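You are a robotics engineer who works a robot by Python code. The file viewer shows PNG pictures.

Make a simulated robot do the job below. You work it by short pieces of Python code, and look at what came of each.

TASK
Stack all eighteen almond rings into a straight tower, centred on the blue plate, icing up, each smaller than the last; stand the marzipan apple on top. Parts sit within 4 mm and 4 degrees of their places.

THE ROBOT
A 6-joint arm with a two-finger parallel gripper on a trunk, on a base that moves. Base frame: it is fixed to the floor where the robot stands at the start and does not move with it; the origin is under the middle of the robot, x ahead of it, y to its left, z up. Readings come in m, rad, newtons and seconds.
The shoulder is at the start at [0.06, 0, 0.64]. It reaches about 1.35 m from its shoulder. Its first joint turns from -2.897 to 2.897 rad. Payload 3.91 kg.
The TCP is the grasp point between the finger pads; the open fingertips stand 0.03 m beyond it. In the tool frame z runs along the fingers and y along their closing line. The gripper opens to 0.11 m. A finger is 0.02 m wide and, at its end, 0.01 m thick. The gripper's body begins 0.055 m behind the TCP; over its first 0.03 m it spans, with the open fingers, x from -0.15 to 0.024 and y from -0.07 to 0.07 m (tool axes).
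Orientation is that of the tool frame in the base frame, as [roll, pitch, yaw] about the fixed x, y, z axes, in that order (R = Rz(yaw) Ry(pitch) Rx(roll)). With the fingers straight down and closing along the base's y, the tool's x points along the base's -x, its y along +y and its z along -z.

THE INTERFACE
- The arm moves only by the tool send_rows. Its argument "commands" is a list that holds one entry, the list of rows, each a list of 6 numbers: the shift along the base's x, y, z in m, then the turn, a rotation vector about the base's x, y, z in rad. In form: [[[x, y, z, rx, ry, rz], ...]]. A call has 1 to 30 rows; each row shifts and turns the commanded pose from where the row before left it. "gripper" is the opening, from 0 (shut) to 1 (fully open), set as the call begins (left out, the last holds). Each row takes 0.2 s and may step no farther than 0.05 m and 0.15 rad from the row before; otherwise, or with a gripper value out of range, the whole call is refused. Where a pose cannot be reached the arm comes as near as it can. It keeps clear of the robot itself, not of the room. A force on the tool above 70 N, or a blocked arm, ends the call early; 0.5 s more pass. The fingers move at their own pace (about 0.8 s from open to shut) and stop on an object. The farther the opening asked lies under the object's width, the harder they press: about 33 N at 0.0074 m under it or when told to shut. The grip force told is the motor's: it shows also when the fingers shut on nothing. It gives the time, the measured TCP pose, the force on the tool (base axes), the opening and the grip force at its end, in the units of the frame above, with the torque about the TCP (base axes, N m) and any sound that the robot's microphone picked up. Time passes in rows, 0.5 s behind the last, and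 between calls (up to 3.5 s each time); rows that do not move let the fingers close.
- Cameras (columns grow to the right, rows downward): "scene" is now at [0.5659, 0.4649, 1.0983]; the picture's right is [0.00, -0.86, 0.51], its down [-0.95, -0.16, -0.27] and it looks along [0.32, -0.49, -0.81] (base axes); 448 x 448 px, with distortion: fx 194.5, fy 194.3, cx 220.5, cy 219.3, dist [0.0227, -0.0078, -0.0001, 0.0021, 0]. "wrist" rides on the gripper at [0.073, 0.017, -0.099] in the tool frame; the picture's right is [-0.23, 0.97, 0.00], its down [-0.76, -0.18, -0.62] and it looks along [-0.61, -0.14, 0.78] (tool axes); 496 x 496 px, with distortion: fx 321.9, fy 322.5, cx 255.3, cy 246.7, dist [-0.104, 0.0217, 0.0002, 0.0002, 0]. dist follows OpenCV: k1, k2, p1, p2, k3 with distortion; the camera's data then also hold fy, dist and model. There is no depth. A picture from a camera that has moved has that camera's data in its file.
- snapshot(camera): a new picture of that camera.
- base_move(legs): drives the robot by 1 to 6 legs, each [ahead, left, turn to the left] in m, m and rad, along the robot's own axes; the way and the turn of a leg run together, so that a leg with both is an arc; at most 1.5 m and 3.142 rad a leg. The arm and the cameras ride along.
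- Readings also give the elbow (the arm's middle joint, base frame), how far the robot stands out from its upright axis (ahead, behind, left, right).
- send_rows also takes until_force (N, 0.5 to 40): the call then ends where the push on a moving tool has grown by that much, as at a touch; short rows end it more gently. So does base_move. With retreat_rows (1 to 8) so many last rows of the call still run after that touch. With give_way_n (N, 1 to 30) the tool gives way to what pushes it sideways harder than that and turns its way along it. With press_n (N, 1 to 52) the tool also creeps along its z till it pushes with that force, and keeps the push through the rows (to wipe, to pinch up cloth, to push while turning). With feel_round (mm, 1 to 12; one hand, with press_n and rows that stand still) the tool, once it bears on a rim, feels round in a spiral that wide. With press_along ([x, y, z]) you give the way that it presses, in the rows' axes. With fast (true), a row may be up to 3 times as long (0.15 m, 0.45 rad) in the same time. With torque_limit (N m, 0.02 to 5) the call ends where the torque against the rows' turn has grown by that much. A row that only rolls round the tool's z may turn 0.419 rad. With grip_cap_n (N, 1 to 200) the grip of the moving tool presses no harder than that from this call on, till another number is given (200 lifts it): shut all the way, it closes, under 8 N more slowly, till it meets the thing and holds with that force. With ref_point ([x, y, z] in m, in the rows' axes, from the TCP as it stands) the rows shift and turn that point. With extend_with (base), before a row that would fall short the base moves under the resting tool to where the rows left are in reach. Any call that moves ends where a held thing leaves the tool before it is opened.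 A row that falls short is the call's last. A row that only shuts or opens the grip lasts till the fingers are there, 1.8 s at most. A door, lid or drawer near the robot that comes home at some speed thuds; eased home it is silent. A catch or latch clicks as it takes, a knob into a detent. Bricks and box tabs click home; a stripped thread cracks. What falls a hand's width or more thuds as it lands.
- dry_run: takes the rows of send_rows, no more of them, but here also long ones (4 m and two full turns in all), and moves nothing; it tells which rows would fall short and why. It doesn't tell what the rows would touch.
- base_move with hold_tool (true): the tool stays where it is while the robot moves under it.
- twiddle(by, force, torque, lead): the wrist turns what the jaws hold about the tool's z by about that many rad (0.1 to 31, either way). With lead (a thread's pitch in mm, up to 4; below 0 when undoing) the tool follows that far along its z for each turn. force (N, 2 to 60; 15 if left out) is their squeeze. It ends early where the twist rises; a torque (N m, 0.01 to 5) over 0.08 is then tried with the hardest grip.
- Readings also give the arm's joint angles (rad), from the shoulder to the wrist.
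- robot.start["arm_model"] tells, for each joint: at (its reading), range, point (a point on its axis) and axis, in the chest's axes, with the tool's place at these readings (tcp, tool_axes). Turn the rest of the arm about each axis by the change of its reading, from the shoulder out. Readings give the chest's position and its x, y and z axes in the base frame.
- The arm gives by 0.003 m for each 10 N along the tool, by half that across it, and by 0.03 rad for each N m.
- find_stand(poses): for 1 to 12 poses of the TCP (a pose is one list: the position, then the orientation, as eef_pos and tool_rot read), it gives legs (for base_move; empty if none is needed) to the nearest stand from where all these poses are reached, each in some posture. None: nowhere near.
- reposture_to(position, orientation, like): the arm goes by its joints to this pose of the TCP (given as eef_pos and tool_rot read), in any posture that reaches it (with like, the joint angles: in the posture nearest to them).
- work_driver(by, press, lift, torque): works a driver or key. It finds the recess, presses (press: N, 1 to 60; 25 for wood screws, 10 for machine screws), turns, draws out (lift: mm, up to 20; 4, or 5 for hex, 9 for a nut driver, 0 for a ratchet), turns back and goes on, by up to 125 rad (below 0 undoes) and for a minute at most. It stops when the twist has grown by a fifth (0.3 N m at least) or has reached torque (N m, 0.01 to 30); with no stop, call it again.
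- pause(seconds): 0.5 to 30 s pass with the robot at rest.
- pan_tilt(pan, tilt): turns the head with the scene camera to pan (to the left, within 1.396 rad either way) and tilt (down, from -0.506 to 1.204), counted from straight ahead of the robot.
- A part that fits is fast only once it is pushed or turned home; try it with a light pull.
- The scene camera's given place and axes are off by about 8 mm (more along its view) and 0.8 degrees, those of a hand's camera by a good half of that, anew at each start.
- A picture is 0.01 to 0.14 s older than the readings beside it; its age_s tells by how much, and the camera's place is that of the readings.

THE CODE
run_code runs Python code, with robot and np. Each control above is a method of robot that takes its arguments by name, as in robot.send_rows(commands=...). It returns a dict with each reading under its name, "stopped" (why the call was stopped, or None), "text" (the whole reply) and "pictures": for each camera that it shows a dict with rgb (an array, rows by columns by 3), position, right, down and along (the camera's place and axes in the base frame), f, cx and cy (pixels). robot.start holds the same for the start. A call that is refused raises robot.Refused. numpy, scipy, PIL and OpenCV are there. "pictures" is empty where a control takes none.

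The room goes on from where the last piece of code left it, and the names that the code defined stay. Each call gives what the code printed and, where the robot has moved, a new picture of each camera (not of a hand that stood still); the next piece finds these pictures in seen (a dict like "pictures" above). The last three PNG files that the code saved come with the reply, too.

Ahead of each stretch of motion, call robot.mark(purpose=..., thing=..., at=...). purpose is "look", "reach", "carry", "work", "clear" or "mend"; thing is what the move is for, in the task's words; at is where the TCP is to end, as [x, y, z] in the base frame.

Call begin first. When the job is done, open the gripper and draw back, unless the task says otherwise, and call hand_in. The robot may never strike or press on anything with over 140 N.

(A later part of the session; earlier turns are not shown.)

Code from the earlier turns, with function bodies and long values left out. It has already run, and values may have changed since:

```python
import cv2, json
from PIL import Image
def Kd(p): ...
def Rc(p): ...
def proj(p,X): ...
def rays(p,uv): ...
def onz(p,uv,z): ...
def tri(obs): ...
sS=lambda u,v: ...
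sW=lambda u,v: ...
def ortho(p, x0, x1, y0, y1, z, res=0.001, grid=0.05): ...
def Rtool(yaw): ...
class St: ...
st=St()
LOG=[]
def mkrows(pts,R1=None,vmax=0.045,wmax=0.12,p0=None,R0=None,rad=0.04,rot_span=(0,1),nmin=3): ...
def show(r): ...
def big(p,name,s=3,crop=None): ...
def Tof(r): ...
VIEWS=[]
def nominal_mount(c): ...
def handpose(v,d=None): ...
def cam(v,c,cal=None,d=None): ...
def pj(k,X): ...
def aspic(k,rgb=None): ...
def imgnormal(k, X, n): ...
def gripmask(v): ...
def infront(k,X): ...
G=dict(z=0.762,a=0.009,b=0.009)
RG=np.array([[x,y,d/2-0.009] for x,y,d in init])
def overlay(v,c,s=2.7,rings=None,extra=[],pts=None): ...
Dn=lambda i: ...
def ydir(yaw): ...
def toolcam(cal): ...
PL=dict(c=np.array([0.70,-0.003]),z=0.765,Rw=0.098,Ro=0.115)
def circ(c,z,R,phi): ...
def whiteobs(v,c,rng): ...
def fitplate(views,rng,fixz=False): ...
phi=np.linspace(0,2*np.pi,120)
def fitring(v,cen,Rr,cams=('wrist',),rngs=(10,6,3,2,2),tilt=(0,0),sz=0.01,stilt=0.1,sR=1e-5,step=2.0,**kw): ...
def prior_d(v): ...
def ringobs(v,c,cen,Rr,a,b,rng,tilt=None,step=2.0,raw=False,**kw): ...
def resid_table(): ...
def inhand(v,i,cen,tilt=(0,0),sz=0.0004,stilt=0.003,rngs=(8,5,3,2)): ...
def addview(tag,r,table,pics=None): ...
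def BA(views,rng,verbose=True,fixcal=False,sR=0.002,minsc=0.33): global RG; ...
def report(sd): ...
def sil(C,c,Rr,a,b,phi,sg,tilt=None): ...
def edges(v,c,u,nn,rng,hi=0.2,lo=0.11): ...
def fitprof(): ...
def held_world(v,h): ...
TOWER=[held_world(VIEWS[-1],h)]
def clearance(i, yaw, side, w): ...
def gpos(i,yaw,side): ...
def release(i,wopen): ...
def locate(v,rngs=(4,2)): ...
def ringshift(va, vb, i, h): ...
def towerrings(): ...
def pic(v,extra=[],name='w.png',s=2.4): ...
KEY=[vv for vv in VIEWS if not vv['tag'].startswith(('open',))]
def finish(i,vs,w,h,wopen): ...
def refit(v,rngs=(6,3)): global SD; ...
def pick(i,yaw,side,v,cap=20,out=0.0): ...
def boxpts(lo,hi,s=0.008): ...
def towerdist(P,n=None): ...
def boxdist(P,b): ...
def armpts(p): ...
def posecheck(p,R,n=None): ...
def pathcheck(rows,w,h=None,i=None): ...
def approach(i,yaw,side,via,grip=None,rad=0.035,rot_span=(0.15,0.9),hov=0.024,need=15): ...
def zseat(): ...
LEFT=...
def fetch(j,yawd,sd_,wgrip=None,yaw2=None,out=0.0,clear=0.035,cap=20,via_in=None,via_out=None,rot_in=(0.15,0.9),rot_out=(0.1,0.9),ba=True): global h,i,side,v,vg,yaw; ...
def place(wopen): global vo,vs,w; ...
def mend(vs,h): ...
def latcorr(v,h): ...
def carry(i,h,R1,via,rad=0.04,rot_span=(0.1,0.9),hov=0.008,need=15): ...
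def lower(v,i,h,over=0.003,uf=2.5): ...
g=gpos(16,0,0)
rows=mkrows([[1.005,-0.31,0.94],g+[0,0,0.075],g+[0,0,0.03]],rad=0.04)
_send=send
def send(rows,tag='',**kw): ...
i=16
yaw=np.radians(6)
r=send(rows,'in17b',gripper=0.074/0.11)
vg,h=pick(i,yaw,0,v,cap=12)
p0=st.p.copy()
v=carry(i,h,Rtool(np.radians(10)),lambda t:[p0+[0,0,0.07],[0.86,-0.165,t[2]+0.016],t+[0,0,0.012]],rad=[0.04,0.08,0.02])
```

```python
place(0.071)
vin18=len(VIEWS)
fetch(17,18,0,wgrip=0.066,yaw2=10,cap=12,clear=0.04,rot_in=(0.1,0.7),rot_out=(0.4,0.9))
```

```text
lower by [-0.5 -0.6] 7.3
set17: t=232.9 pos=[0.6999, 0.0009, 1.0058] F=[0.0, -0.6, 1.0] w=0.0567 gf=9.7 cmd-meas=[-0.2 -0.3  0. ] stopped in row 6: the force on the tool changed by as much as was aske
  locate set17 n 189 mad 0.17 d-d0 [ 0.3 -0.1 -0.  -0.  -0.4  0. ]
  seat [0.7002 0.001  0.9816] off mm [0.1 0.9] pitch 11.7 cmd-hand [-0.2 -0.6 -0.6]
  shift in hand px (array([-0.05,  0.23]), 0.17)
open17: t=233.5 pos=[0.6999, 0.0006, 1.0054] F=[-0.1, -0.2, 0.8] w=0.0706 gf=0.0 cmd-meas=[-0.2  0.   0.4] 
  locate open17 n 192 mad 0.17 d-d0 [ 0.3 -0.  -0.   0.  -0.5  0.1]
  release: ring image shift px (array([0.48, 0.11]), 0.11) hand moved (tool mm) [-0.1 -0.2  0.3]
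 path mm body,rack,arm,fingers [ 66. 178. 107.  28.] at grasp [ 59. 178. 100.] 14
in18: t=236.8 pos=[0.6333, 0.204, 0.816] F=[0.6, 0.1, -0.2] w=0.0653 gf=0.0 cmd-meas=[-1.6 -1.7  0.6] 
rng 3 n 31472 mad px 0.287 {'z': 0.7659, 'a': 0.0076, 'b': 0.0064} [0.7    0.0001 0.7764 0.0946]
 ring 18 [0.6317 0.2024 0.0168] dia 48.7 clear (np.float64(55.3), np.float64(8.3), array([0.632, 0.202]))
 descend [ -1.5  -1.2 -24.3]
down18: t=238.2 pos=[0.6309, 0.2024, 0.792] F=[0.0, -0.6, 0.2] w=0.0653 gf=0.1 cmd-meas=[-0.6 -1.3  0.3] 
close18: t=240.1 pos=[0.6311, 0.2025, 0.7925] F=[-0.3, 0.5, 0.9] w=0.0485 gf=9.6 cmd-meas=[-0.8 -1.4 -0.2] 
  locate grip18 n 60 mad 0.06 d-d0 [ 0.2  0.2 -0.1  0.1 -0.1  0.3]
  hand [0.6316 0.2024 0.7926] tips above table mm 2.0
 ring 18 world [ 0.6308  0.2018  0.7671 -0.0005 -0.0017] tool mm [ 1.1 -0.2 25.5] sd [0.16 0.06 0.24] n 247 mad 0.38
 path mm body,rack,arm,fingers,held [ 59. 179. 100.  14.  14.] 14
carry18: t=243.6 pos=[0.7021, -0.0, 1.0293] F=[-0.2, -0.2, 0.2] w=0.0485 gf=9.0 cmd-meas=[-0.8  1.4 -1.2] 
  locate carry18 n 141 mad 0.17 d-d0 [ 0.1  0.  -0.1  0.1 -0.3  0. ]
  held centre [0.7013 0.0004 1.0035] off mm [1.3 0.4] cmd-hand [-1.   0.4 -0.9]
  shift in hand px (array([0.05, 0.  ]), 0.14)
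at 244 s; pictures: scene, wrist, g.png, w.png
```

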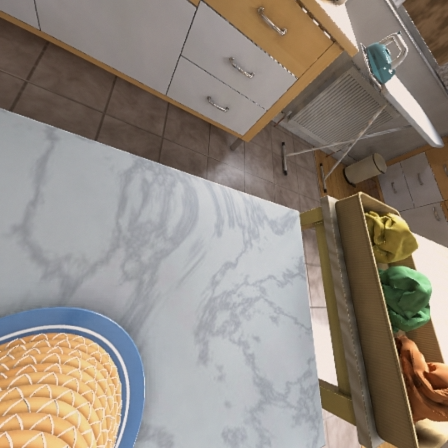

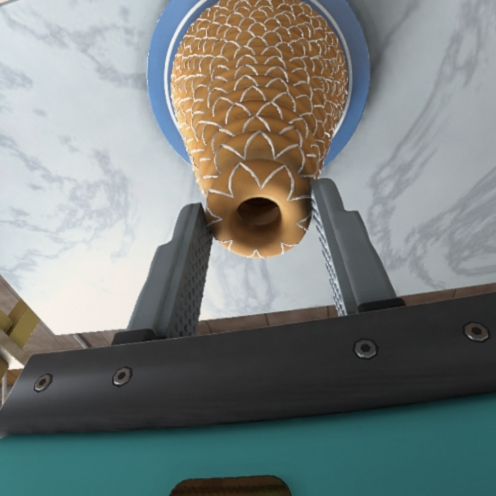

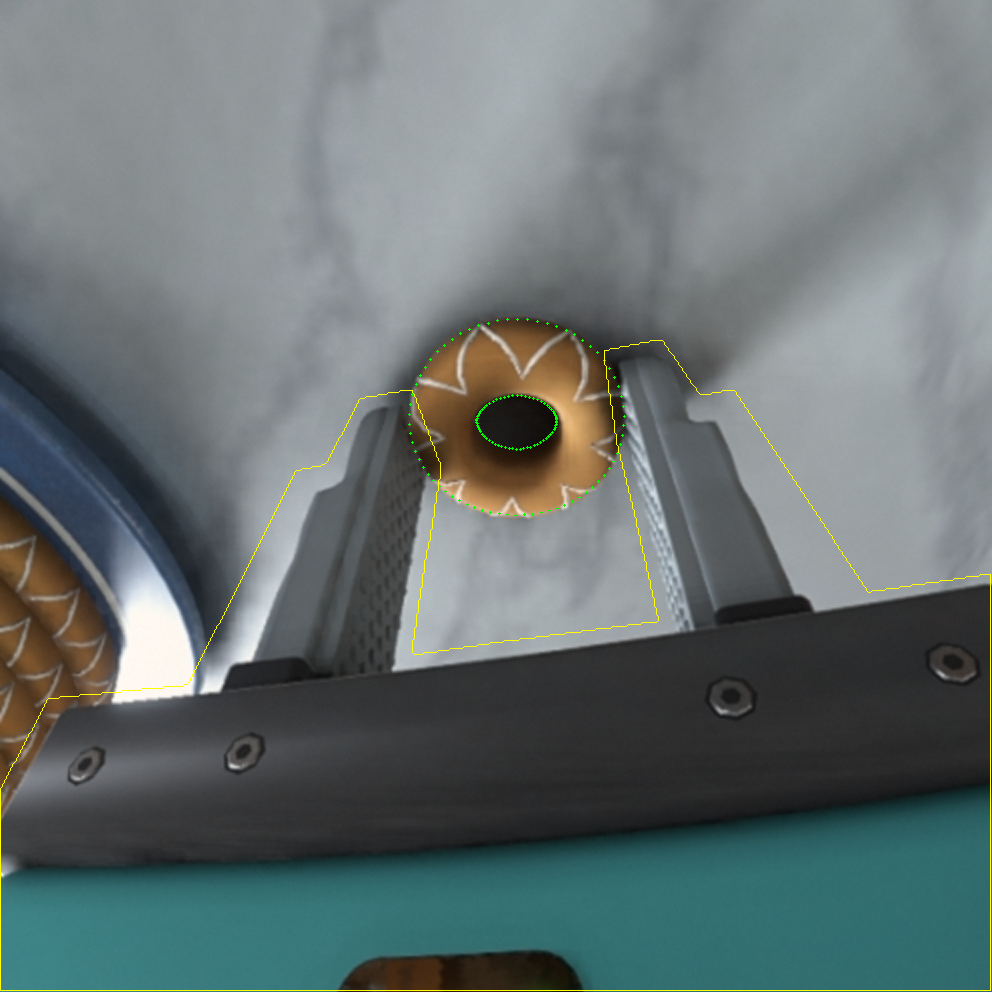

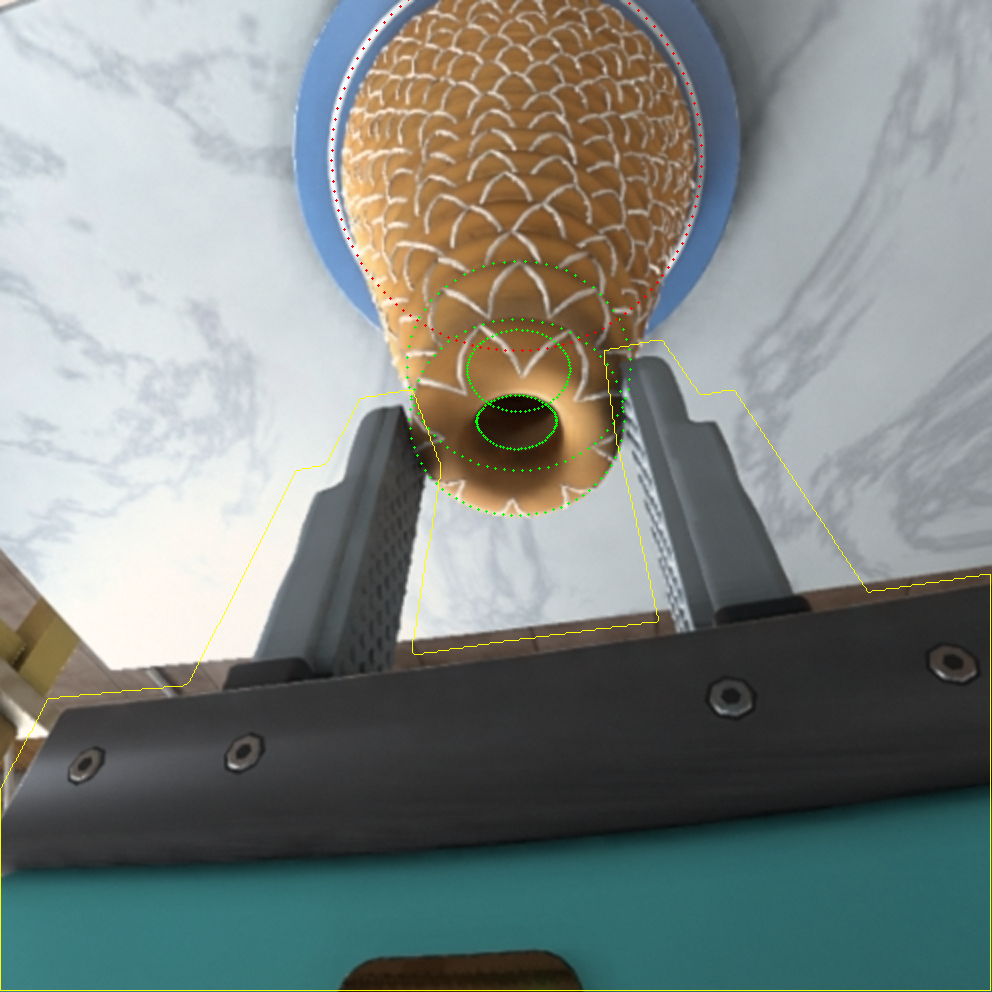

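```python
place(0.063)
byt={vv['tag']:vv for vv in VIEWS}
A0=np.array([0.615,0.495,0.78])
tiles=[]
for vv in VIEWS:
    for c in vv['pics']:
        k=cam(vv,c); u=pj(k,A0)[0]; H=vv['pics'][c]['rgb'].shape[0]
        if infront(k,A0[None])[0] and u.min()>-10 and u.max()<H+10 and not (c=='wrist' and u[1]>330):
            rr=int(0.045/np.linalg.norm(A0-k['C'])*k['f'])+4
            im=cv2.getRectSubPix(vv['pics'][c]['rgb'],(2*rr,2*rr),(float(u[0]),float(u[1]))); im=cv2.resize(im,(400,400),interpolation=cv2.INTER_CUBIC)
            cv2.putText(im,vv['tag']+' '+c,(5,20),0,0.6,(255,255,0),2); tiles.append(im); print(vv['tag'],c,u,rr)
tiles=tiles[:6]
while len(tiles)%3: tiles.append(np.zeros((400,400,3),np.uint8))
Image.fromarray(np.vstack([np.hstack(tiles[j:j+3]) for j in range(0,len(tiles),3)])).save('ap.png')
k=cam(VIEWS[0],'wrist'); im=ortho(aspic(k,VIEWS[0]['pics']['wrist']['rgb']),0.45,0.95,0.35,0.8,0.765,0.0005)
Image.fromarray(im).save('o.png')
for n,a,b in [('red',(140,685),(848,633)),('black',(59,921),(827,481)),('apple',(268,738),(744,642)),('rack corner',(243,524),(833,745)),('rack corner2',(124,512),(903,735))]:
    print(n,tri([(aspic(cam(VIEWS[0],'scene')),sS(*a)),(aspic(cam(VIEWS[0],'wrist')),sW(*b))]))
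```

```text
lower by [-0.6 -0.1] 8.9
set18: t=245.0 pos=[0.7013, 0.0007, 1.0197] F=[0.3, 0.7, 0.0] w=0.0485 gf=9.4 cmd-meas=[-0.6  0.6  0. ] stopped in row 5: the force on the tool changed by as much as was aske
  locate set18 n 137 mad 0.15 d-d0 [-0.3  0.1  0.1  0.1  0.4 -0. ]
  seat [0.7005 0.0008 0.995 ] off mm [0.5 0.7] pitch 13.5 cmd-hand [-0.8 -0.  -0.9]
  shift in hand px (array([ 0.06, -0.01]), 0.15)
open18: t=245.5 pos=[0.7013, 0.0005, 1.0194] F=[-0.7, 0.0, 0.4] w=0.063 gf=0.1 cmd-meas=[-0.6  0.8  0.3] 
  locate open18 n 140 mad 0.16 d-d0 [-0.3  0.1  0.   0.2  0.4 -0. ]
  release: ring image shift px (array([0.57, 0.16]), 0.1) hand moved (tool mm) [-0.  -0.2  0.3]
start scene [ 88.6485 244.1913] 30
start wrist [276.1097 235.3682] 36
in1a wrist [353.696  200.0034] 48
in12 wrist [490.7438 197.2382] 77
red (array([0.6332, 0.5468, 0.7658]), [array([0.4, 0.1]), array([0.3, 0.1])])
black (array([0.5367, 0.5462, 0.7758]), [array([0.1, 0. ]), array([0.1, 0. ])])
apple (array([0.6118, 0.4932, 0.7867]), [array([0.4, 0.2]), array([0.4, 0. ])])
rack corner (array([0.7323, 0.5297, 0.7469]), [array([0.6, 0.4]), array([0.5, 0.1])])
rack corner2 (array([0.7139, 0.5712, 0.767 ]), [array([0.8, 0.5]), array([0.6, 0.2])])
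at 246 s; pictures: scene, wrist, ap.png, o.png
```

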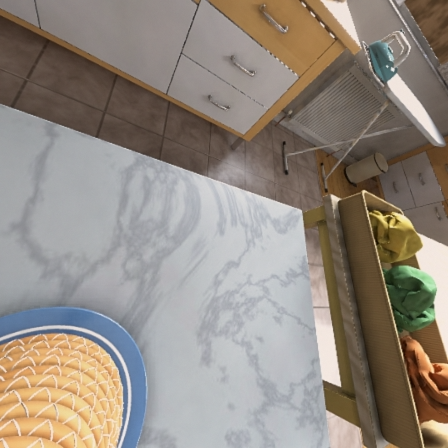

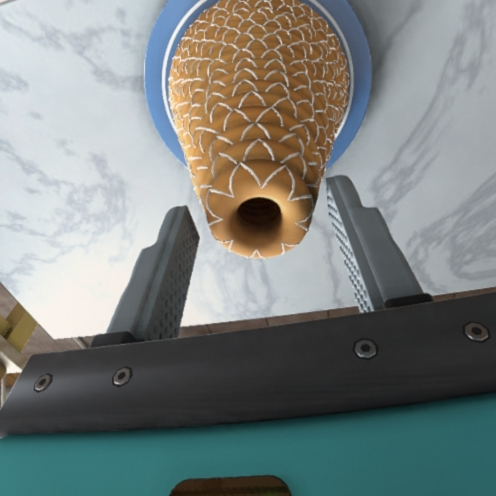

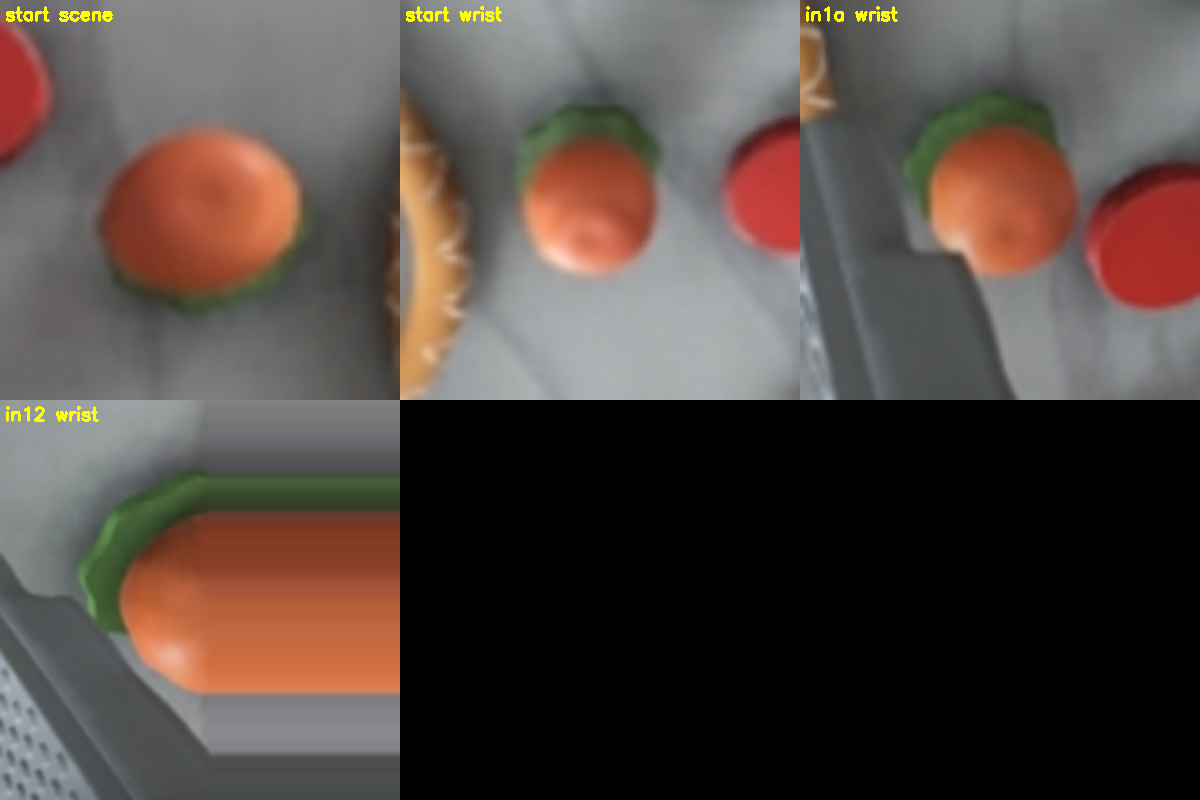

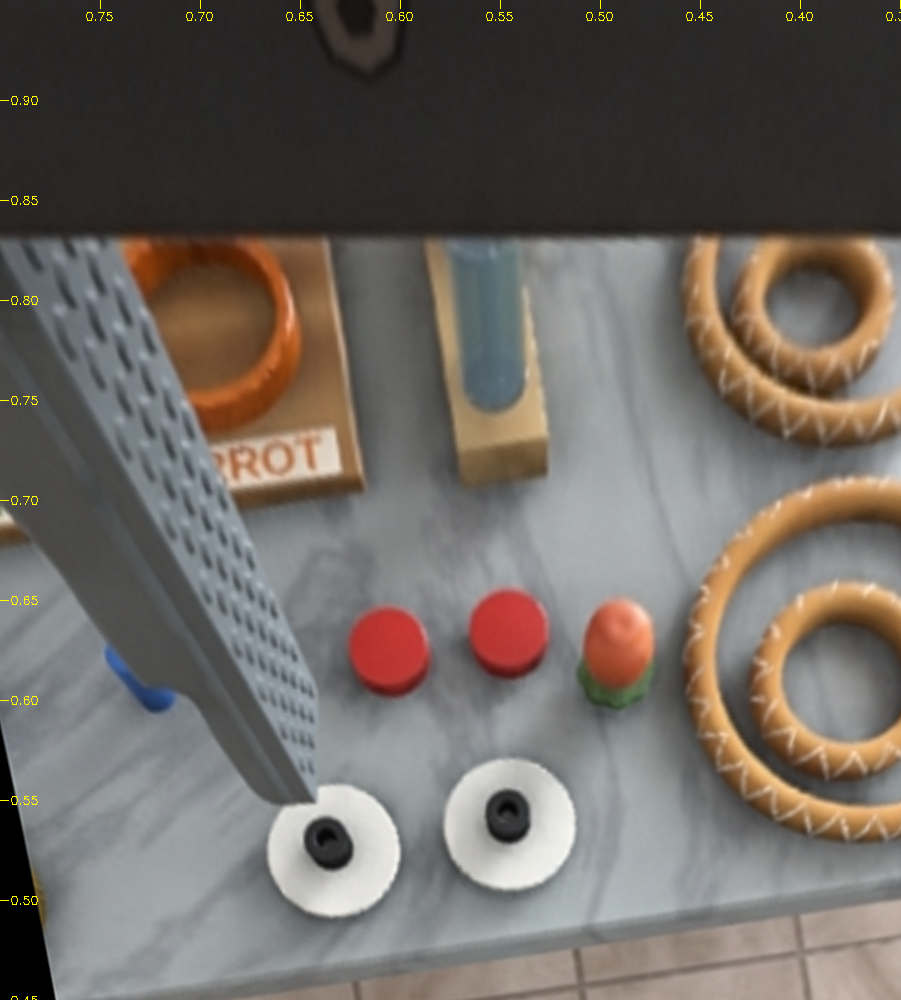

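```python
def ellsil(C,c,a,b,n=120):
    S=np.array([a,a,b]); d=(C-c)/S; L=np.linalg.norm(d); e3=d/L; e1=np.cross(e3,[0.3,0.8,0.1]); e1/=np.linalg.norm(e1); e2=np.cross(e3,e1)
    t=np.linspace(0,2*np.pi,n,endpoint=False); U=e3/L+np.sqrt(1-1/L**2)*(np.cos(t)[:,None]*e1+np.sin(t)[:,None]*e2)
    N=U/S; return c+U*S,N/np.linalg.norm(N,axis=1,keepdims=True)
def redview(v,c):
    f=v['pics'][c]['rgb'].astype(np.float32); vv=dict(v); vv['q']={c:np.clip((f[...,0]-f[...,1])/(f[...,0]+f[...,1]+12),0,1)*1.4}; 
    if c=='wrist': vv['gm']=gripmask(v)
    return vv
def fitapple(vcs,x,rngs=(6,3,2,2),sg=(.01,.01,.01,.005,.005)):
    x=np.array(x,float); x0=x.copy(); sg=np.array(sg)
    for rng in rngs:
        ob=[]
        for v,c in vcs:
            k=cam(v,c); X,N=ellsil(k['C'],x[:3],x[3],x[4]); u,nn=imgnormal(k,X,N); E,ok=edges(redview(v,c),c,u,nn,rng); ob.append((k,ok,E,nn))
        f=lambda x:np.concatenate([((pj(k,ellsil(k['C'],x[:3],x[3],x[4])[0])-E)*nn).sum(1)[ok] for k,ok,E,nn in ob])
        for it in range(3):
            r0=f(x); J=np.array([(f(x+1e-6*np.eye(5)[j])-r0)/1e-6 for j in range(5)]).T; w_=1/(1+(r0/max(.5,rng/4))**2)
            H=J.T@(J*w_[:,None])+np.diag(1/sg**2); x=x-np.linalg.solve(H,J.T@(w_*r0)+(x-x0)/sg**2)
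    print('apple',x,'sd mm',np.round(1000*np.sqrt(np.diag(np.linalg.inv(H))),2),[int(o[1].sum()) for o in ob],'mad',np.median(np.abs(r0)))
    return x
AV=[(byt['start'],'scene'),(byt['start'],'wrist'),(byt['in1a'],'wrist'),(byt['in12'],'wrist')]
AP=fitapple(AV,[0.612,0.492,0.782,0.0165,0.0155])
print('table',G['z']-G['b'])
# nearest glass: rim centre seen by the scene camera at the start, base centre on the board
k=aspic(cam(VIEWS[0],'scene'))
base=onz(k,sS(193,462),0.78)[0]; print('glass base',base)
print([(z,np.round(onz(k,sS(168,380),z)[0,:2],3)) for z in (0.82,0.84,0.86,0.88)])
for y in (-50,-40,-30,-20): print(y,np.round(1000*np.array(posecheck(np.r_[AP[:2],0.803],Rtool(np.radians(y))))))
```

```text
apple [0.6116 0.4929 0.7868 0.0166 0.0162] sd mm [0.19 0.13 0.36 0.11 0.5 ] [120, 111, 60, 22] mad 0.218949285613259
table 0.7595178839161344
glass base [0.7431 0.551  0.78  ]
[(0.82, array([0.757, 0.558])), (0.84, array([0.743, 0.552])), (0.86, array([0.729, 0.546])), (0.88, array([0.716, 0.541]))]
-50 [247.   0. 331.]
-40 [252.   0. 331.]
-30 [264.   0. 331.]
-20 [284.   0. 331.]
at 246 s; pictures: none, as the robot has not moved
```

```python
RACK=(np.array([0.70,0.52,0.75]),np.array([0.95,0.60,0.846]))
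ya=np.radians(-30); ga=np.r_[AP[:2],0.808]; p0=st.p.copy()
mid=np.array([0.625,0.42,1.0])
rows=mkrows([p0+[0,0,0.045],[0.655,0.25,1.06],mid],Rtool(np.radians(-27)),rad=[0.025,0.1],rot_span=(0.15,1.0))
ck=pathcheck(rows,0.063); print(ck,len(rows),np.round(1000*np.array(posecheck(ga,Rtool(ya)))))
assert ck[:4].min()>15
robot.mark(purpose='reach',thing='marzipan apple',at=ga.tolist())
r=send(rows,'inA1')
vA=addview('inA1',r,[]); locate(vA)
def towerpic(v,c,s,crop=None):
    k=cam(v,c); im=cv2.resize(v['pics'][c]['rgb'],None,fx=s,fy=s,interpolation=cv2.INTER_CUBIC); raw=im.copy()
    for j in range(18):
        ph=np.linspace(0,2*np.pi,90,endpoint=False)
        cen=np.r_[PL['c'],PL['z']+0.0061+0.0125*j]
        for sg_ in (1,-1):
            X,N=sil(k['C'],cen,RG[j,2],G['a'],G['b'],ph,sg_*np.ones(90)); e=np.c_[np.cos(ph),np.sin(ph),0*ph]
            ok=((N*e).sum(1)>0.75)&infront(k,X)
            for u in (pj(k,X[ok])+.5)*s-.5: cv2.circle(im,tuple(np.round(u).astype(int)),1,(0,255,0),-1)
    if crop is None:
        U=pj(k,np.r_[circ(PL['c'],PL['z'],0.12,phi),circ(PL['c'],1.06,0.03,phi)])*s; crop=np.clip(np.r_[U.min(0),U.max(0)].astype(int),0,im.shape[0])
    return np.hstack([raw[crop[1]:crop[3],crop[0]:crop[2]],im[crop[1]:crop[3],crop[0]:crop[2]]])
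Image.fromarray(towerpic(vA,'scene',5)).save('t.png')
```

```text
[  77.  216.  147.   30. 9000.] 14 [266.  17. 332.]
inA1: t=249.6 pos=[0.6238, 0.4195, 0.9976] F=[0.6, -0.3, 0.5] w=0.063 gf=0.1 cmd-meas=[1.2 0.5 2.4] 
  locate inA1 n 34 mad 0.16 d-d0 [ 0.3 -0.   0.2 -0.5 -0.4  0.8]
at 250 s; pictures: scene, wrist
```

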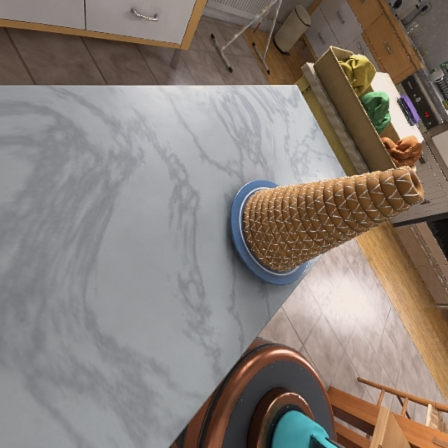

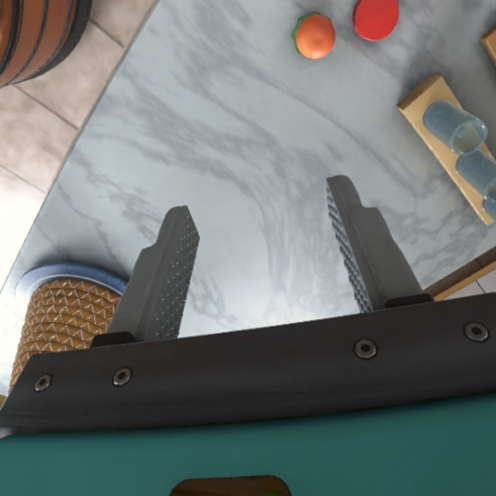

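View /workdir/runs/start0/t.png

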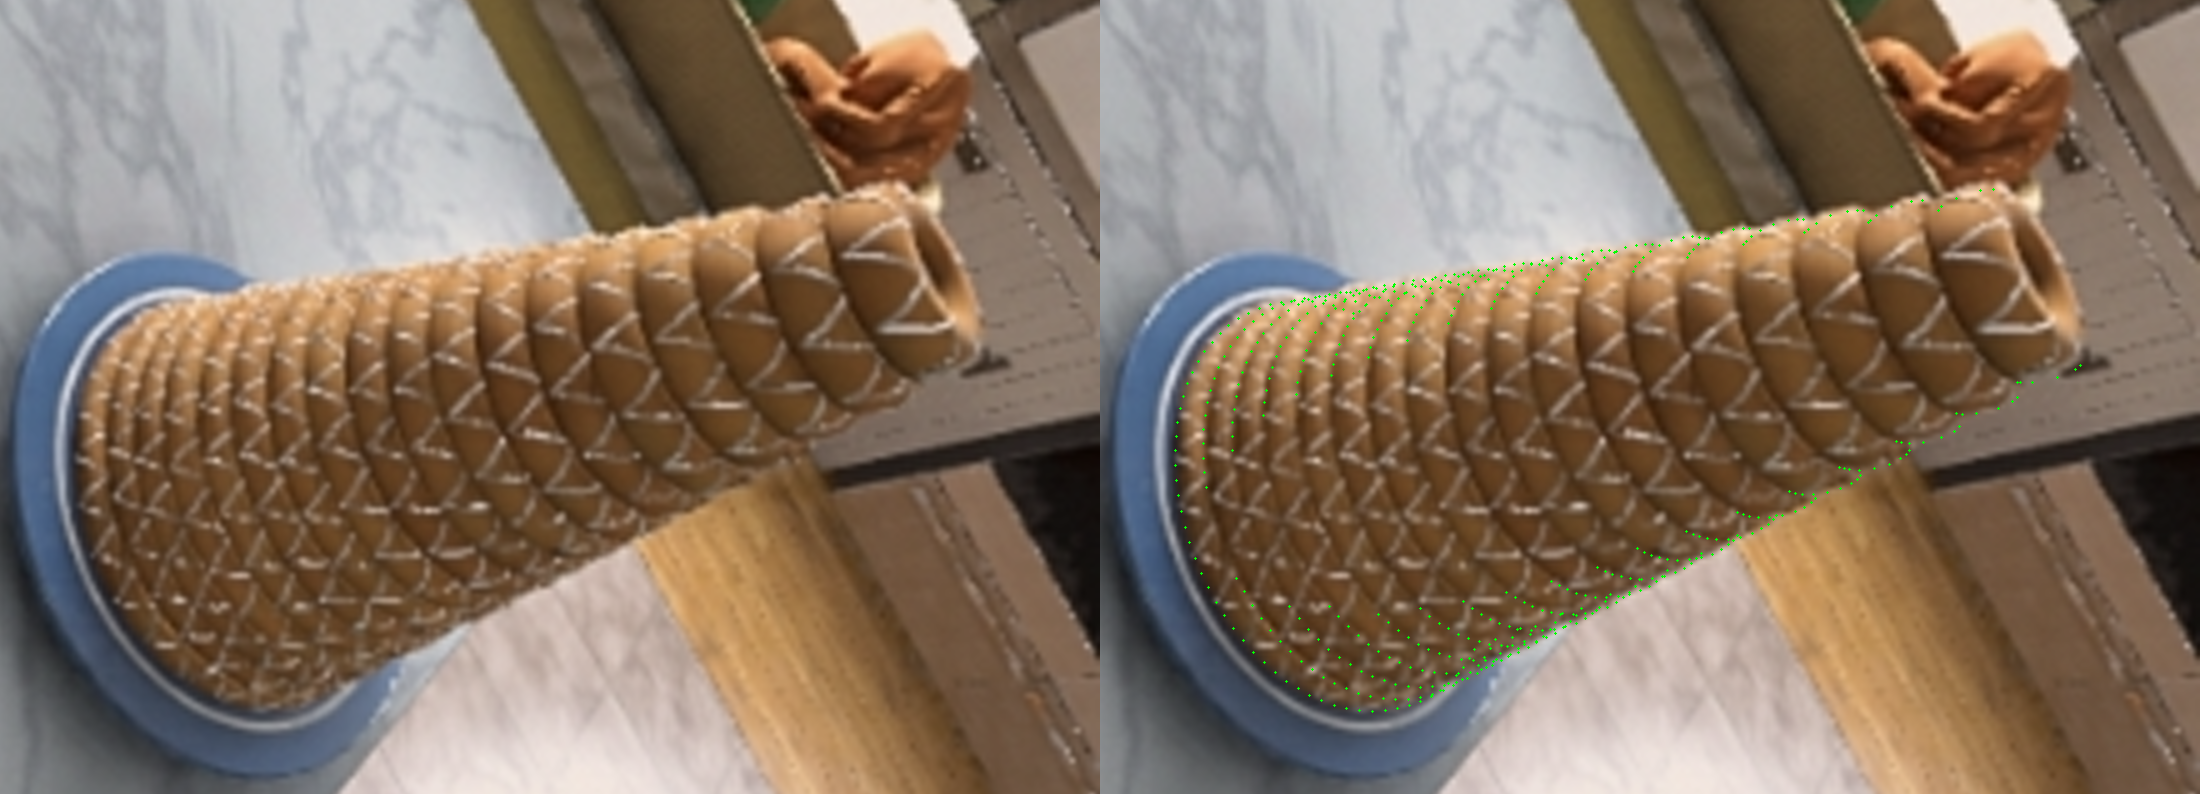

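```python
rows=mkrows([ga+[0.002,-0.01,0.11],ga+[0,0,0.036]],Rtool(ya),rad=0.05,rot_span=(0,0.6))
print(pathcheck(rows,0.052))
r=send(rows,'inA2',gripper=0.052/0.11)
v=addview('inA2',r,[]); v['plate']=False
AP=fitapple(AV+[(vA,'wrist'),(v,'wrist')],AP)
AP1=fitapple([(v,'wrist')],AP,sg=(.01,.01,.0003,.002,.002))
def applepic(v,x,s=2.6):
    im=overlay(v,'wrist',s,[]); k=cam(v,'wrist')
    for u in (pj(k,ellsil(k['C'],x[:3],x[3],x[4],40)[0])+.5)*s-.5: cv2.circle(im,tuple(np.round(u).astype(int)),1,(0,255,0),-1)
    for zz,col in ((0.7625,(255,255,0)),):
        for u in (pj(k,circ(x[:2],zz,0.0185,phi[::3]))+.5)*s-.5: cv2.circle(im,tuple(np.round(u).astype(int)),1,col,-1)
    return im
Image.fromarray(applepic(v,AP)).save('w.png'); print(handpose(v)[0])
```

```text
[ 259.   53.  333.  350. 9000.]
inA2: t=252.0 pos=[0.6113, 0.4936, 0.8444] F=[0.1, -0.2, 0.3] w=0.0535 gf=0.1 cmd-meas=[ 0.3 -0.7 -0.4] 
apple [0.6113 0.4927 0.7876 0.0165 0.0175] sd mm [0.09 0.06 0.16 0.06 0.31] [120, 108, 60, 23, 117, 120] mad 0.2889735679977133
apple [0.6113 0.493  0.7876 0.0161 0.0195] sd mm [0.15 0.14 0.3  0.1  0.52] [120] mad 0.2287064578602441
[0.6118 0.494  0.8452]
at 252 s; pictures: scene, wrist, w.png
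```

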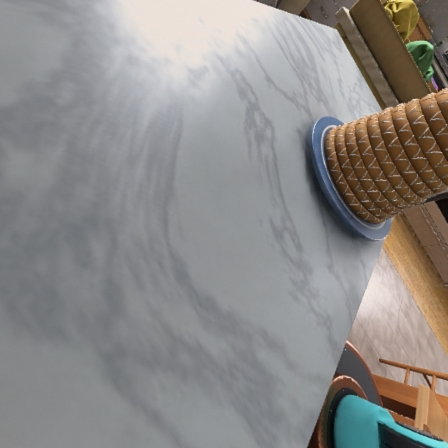

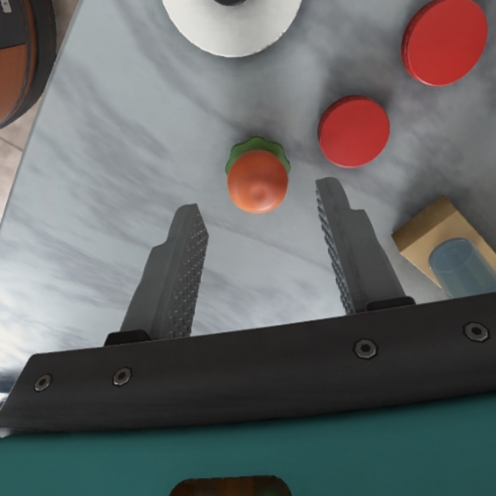

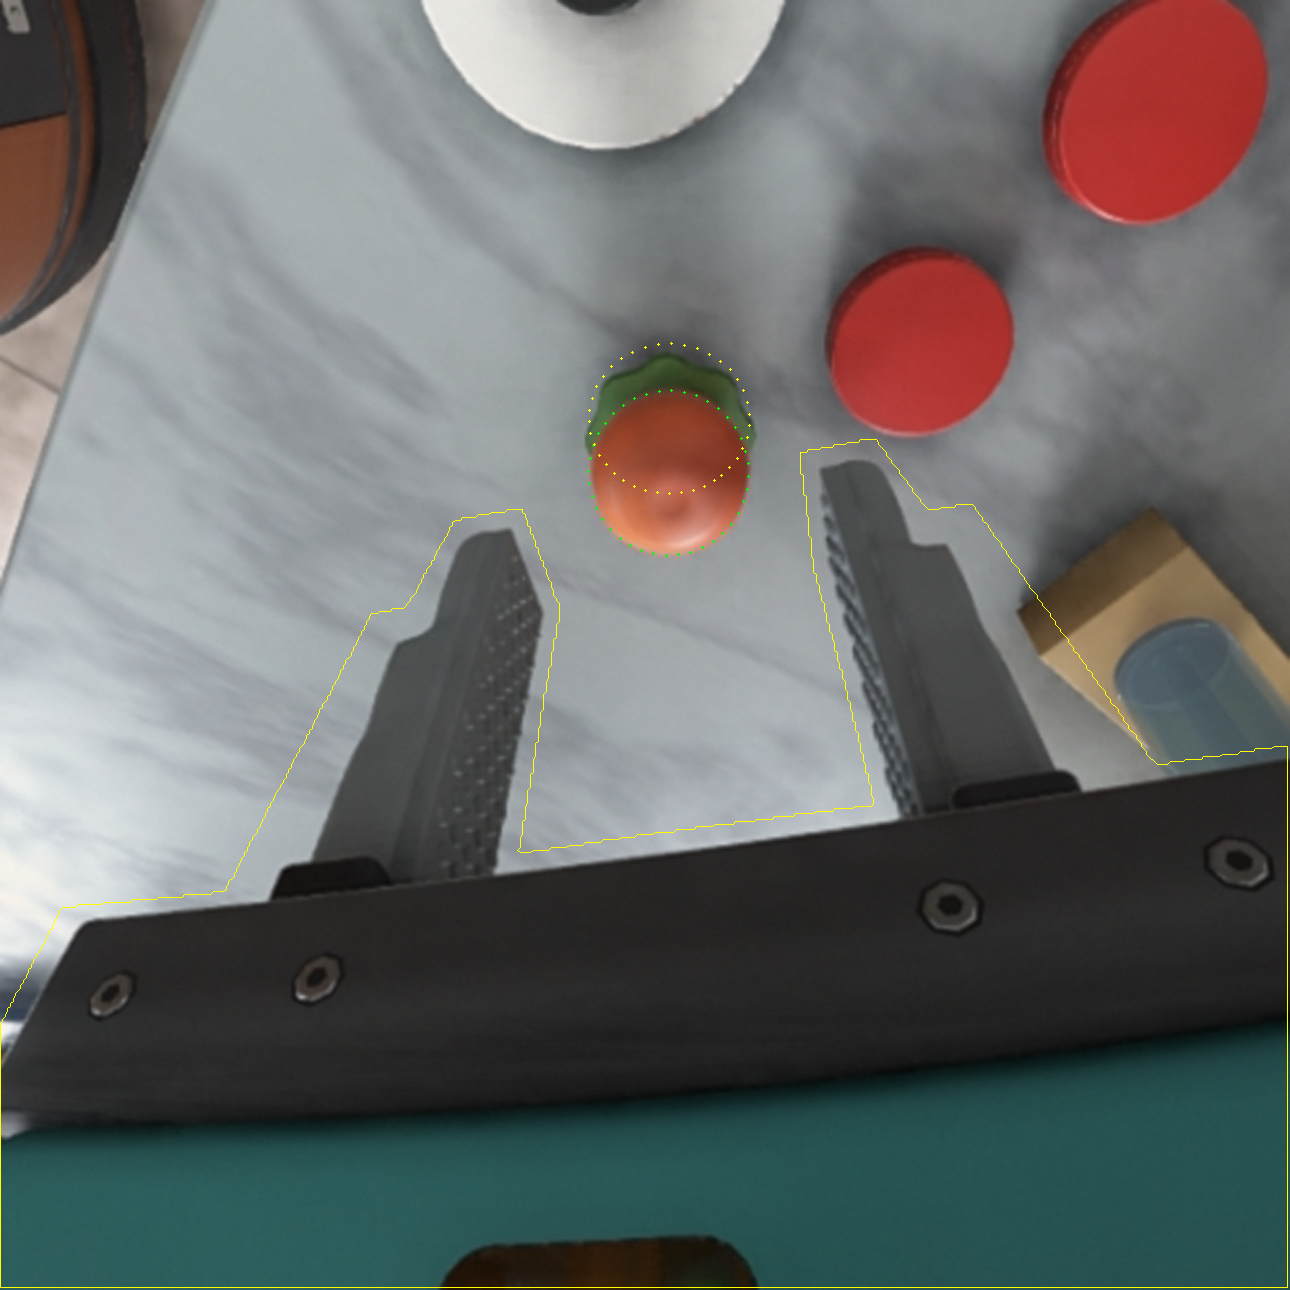

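```python
ga=np.r_[AP[:2],0.808]; p,R=handpose(v); d=ga-p; d[2]=0.5*(d[2]+ga[2]-st.p[2])
n=int(np.ceil(-d[2]/0.005)); rows=np.zeros((n,6)); rows[:,2]=d[2]/n; rows[:2,:2]=d[:2]/2*0.7
r=send(rows,'downA',until_force=4); assert not r['stopped']
vd=addview('downA',r,[]); vd['plate']=False
x=fitapple([(vd,'wrist')],AP,sg=(.01,.01,.0003,.002,.002)); p,R=handpose(vd); hd=R.T@(x[:3]-p); print('before closing',hd*1000)
assert np.abs(hd[:2]).max()<0.0035
r=send([[0]*6],'closeA',gripper=0.0,grip_cap_n=10)
vg=addview('gripA',r,[]); vg['plate']=False
x=fitapple([(vg,'wrist')],x,sg=(.01,.01,.0003,.0005,.0005)); p,R=handpose(vg); h=R.T@(x[:3]-p); print('in hand',h*1000,p); APH=x
Image.fromarray(np.hstack([applepic(vd,x,4)[500:1300,600:1450],applepic(vg,x,4)[500:1300,600:1450]])).save('w.png')
```

```text
downA: t=254.0 pos=[0.6119, 0.4917, 0.8084] F=[-0.8, 0.3, -0.9] w=0.0519 gf=0.0 cmd-meas=[-0.6  0.3 -1. ] 
apple [0.6112 0.4935 0.7876 0.016  0.0193] sd mm [0.17 0.16 0.3  0.1  0.36] [113] mad 0.37206262951581553
before closing [ 1.5923  0.8122 21.0753]
closeA: t=255.9 pos=[0.6133, 0.4922, 0.8081] F=[-0.3, -0.3, 0.5] w=0.0318 gf=8.5 cmd-meas=[-2.  -0.2 -0.7] 
apple [0.6116 0.4933 0.7876 0.0159 0.0191] sd mm [0.18 0.18 0.3  0.15 0.36] [67] mad 0.2063545149276289
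in hand [ 1.7159  0.1661 20.5023] [0.6131 0.4925 0.8081]
at 256 s; pictures: scene, wrist, w.png
```

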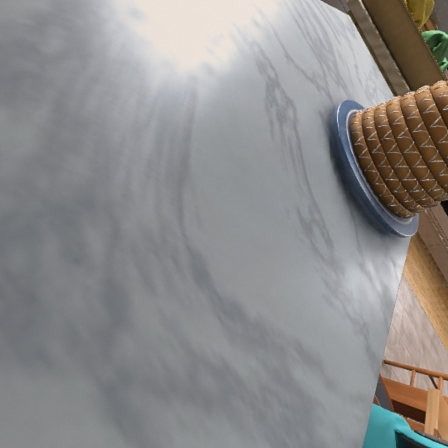

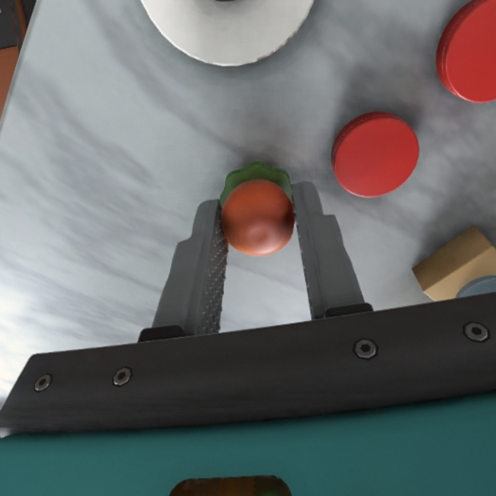

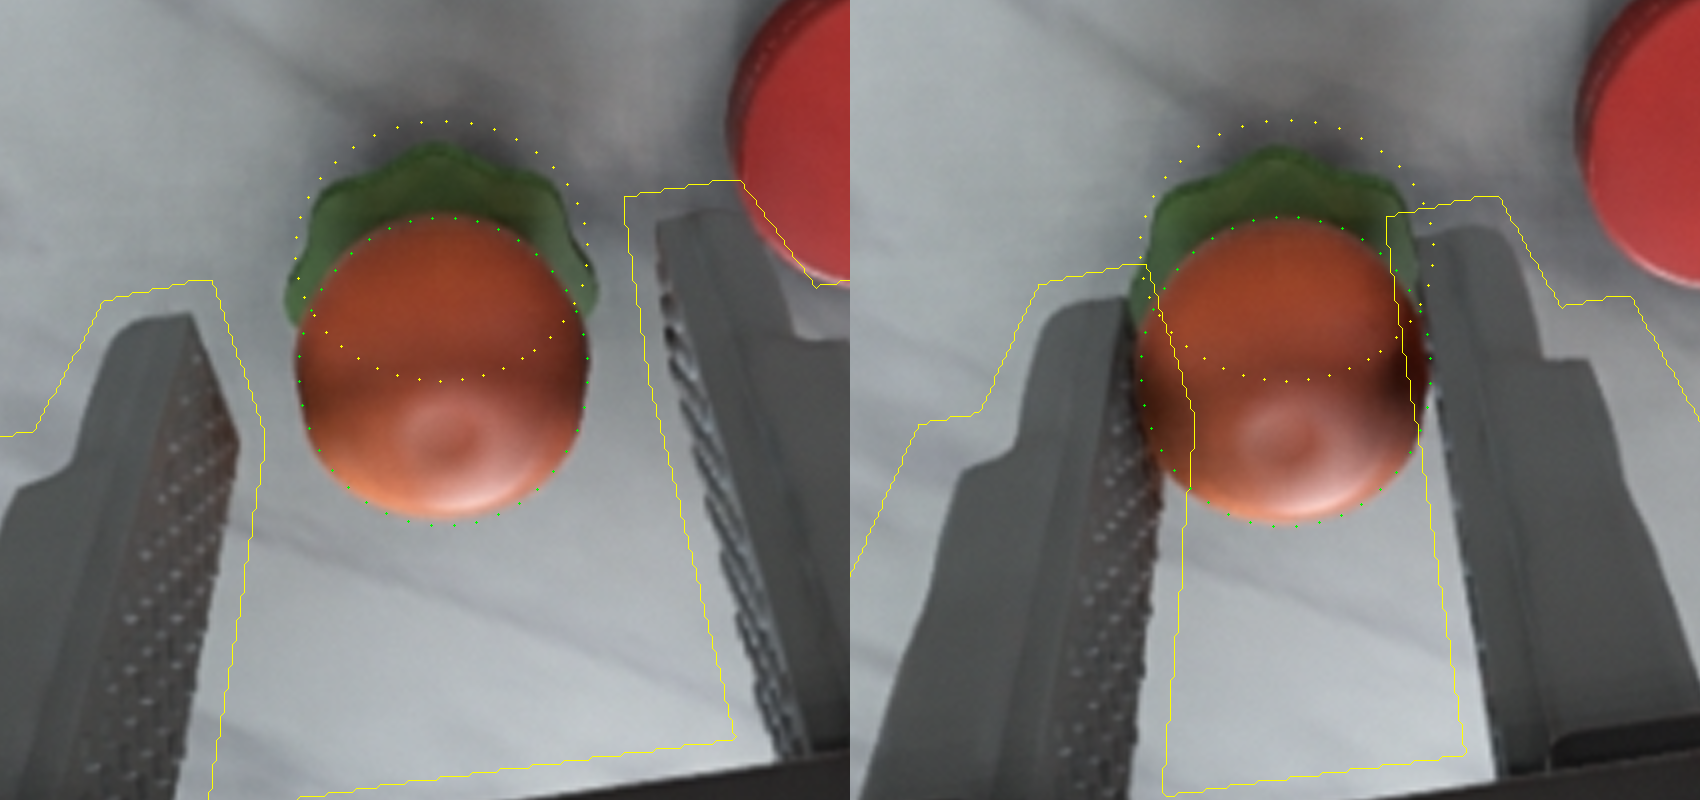

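```python
ZTOP=TOWER[-1][2]+0.00625; ZA=ZTOP+(APH[2]-(G['z']-G['b']))
CA=0.5*(PL['c']+TOWER[-1][:2])
R1=Rtool(np.radians(-5)); p0=st.p.copy(); EM=np.array([-0.0004,0.0003])
tgt=np.r_[CA,ZA+0.016]-R1.apply(h)+np.r_[EM,0]
rows=mkrows([p0+[0,0,0.1],[0.645,0.31,tgt[2]+0.018],tgt+[0,0,0.014],tgt],R1,rad=[0.05,0.1,0.02],rot_span=(0.25,0.9))
ck=pathcheck(rows,0.032); print(ck,len(rows),tgt)
P=st.p+np.cumsum(rows[:,:3],0); print('foot clearance',towerdist(P-[0,0,0.049]).min())
assert ck[:4].min()>15
rows=np.r_[rows,[[0,0,-.0045,0,0,0],[0,0,-.0025,0,0,0]]]
robot.mark(purpose='carry',thing='marzipan apple',at=(tgt-[0,0,0.016]).tolist())
r=send(rows,'carryA')
v=addview('carryA',r,[]); locate(v)
w=held_world(v,h); print('off mm',(w[:2]-CA)*1000,'gap',(w[2]-ZA)*1000,'cmd-hand',1000*(st.p-handpose(v)[0]))
x=fitapple([(v,'wrist')],np.r_[w,APH[3:]],rngs=(2,2),sg=(.01,.01,.0003,.0002,.0002)); print((x[:3]-w)*1000)
cr=lambda vv:cv2.resize(vv['pics']['wrist']['rgb'][120:320,160:360],None,fx=4,fy=4,interpolation=cv2.INTER_CUBIC)
Image.fromarray(np.hstack([cr(vg),cr(v)])).save('w.png')
```

```text
[ 119.   21.  186.   32. 9000.] 18 [0.7016 0.0004 1.0659]
foot clearance 0.015199884463086906
carryA: t=261.0 pos=[0.7023, -0.0005, 1.0589] F=[-0.5, 0.2, 0.3] w=0.0318 gf=8.5 cmd-meas=[-0.7  0.9 -0. ] 
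  locate carryA n 140 mad 0.16 d-d0 [ 0.1  0.6 -0.1  1.2 -0.3 -0. ]
off mm [0.8754 0.9249] gap 9.26243585280262 cmd-hand [-1.1581 -0.6972 -0.2728]
apple [0.7011 0.0013 1.0386 0.0159 0.0191] sd mm [0.21 0.16 0.29 0.11 0.19] [52] mad 0.18670335745775557
[ 0.0121 -0.0609 -0.0155]
at 261 s; pictures: scene, wrist, w.png
```

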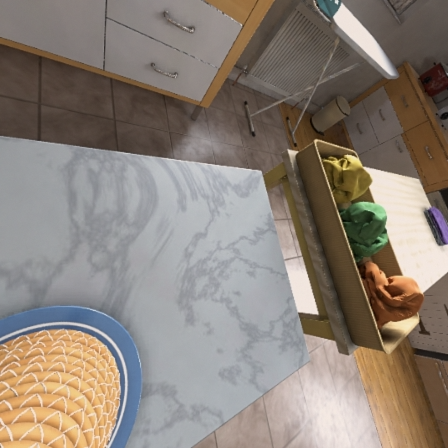

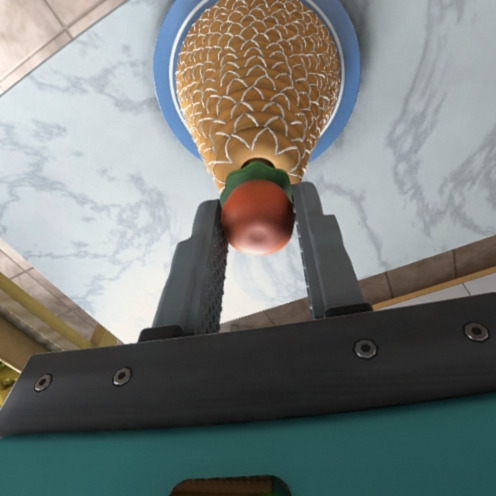

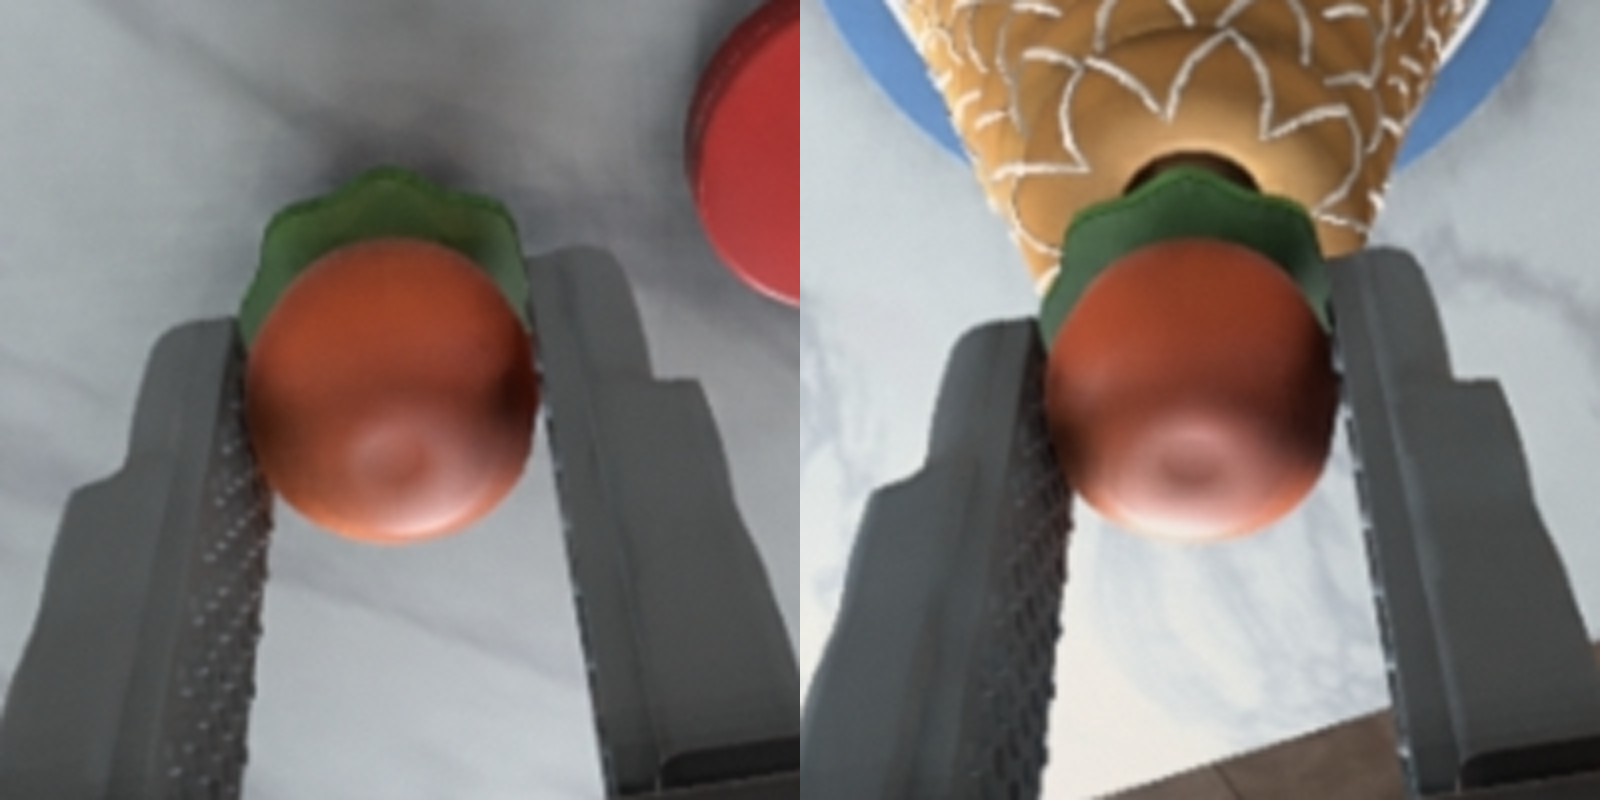

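```python
e=(st.p-handpose(v)[0])[:2]; c=CA-w[:2]+0.5*(EM-e); dz=w[2]-ZA
rows=np.zeros((8,6)); rows[:2,2]=-(dz-0.002)/2; rows[2:,2]=-0.001; rows[0,:2]=c; print(c,dz)
r=send(rows,'setA',until_force=2.0)
vs=addview('setA',r,[]); locate(vs); w=held_world(vs,h)
print('off mm from plate axis',(w[:2]-PL['c'])*1000,'from ring 18',(w[:2]-TOWER[-1][:2])*1000,'gap',(w[2]-ZA)*1000)
x=fitapple([(vs,'wrist')],np.r_[w,APH[3:]],rngs=(2,2),sg=(.01,.01,.0003,.0002,.0002)); print((x[:3]-w)*1000)
print('tool tilt deg',np.degrees(np.arccos(-handpose(vs)[1][2,2])),np.degrees(np.arccos(-handpose(vg)[1][2,2])))
Image.fromarray(np.hstack([cr(vg),cr(vs)])).save('w.png')
```

```text
[-0.0005 -0.0004] 0.00926243585280262
setA: t=262.9 pos=[0.7017, -0.0002, 1.0457] F=[-0.1, -0.3, 0.5] w=0.0318 gf=8.1 cmd-meas=[-0.6  0.2 -0.1] 
  locate setA n 137 mad 0.15 d-d0 [ 0.2  0.1 -0.1  0.2 -0.4 -0. ]
off mm from plate axis [0.6645 0.9497] from ring 18 [0.1549 0.2036] gap -3.7463845993563893
apple [0.7007 0.0009 1.0256 0.0159 0.0191] sd mm [0.21 0.16 0.29 0.11 0.19] [53] mad 0.19025742524702785
[ 0.0377 -0.0958 -0.0051]
tool tilt deg 0.36134191683777384 0.4913576327467542
at 263 s; pictures: scene, wrist, w.png
```

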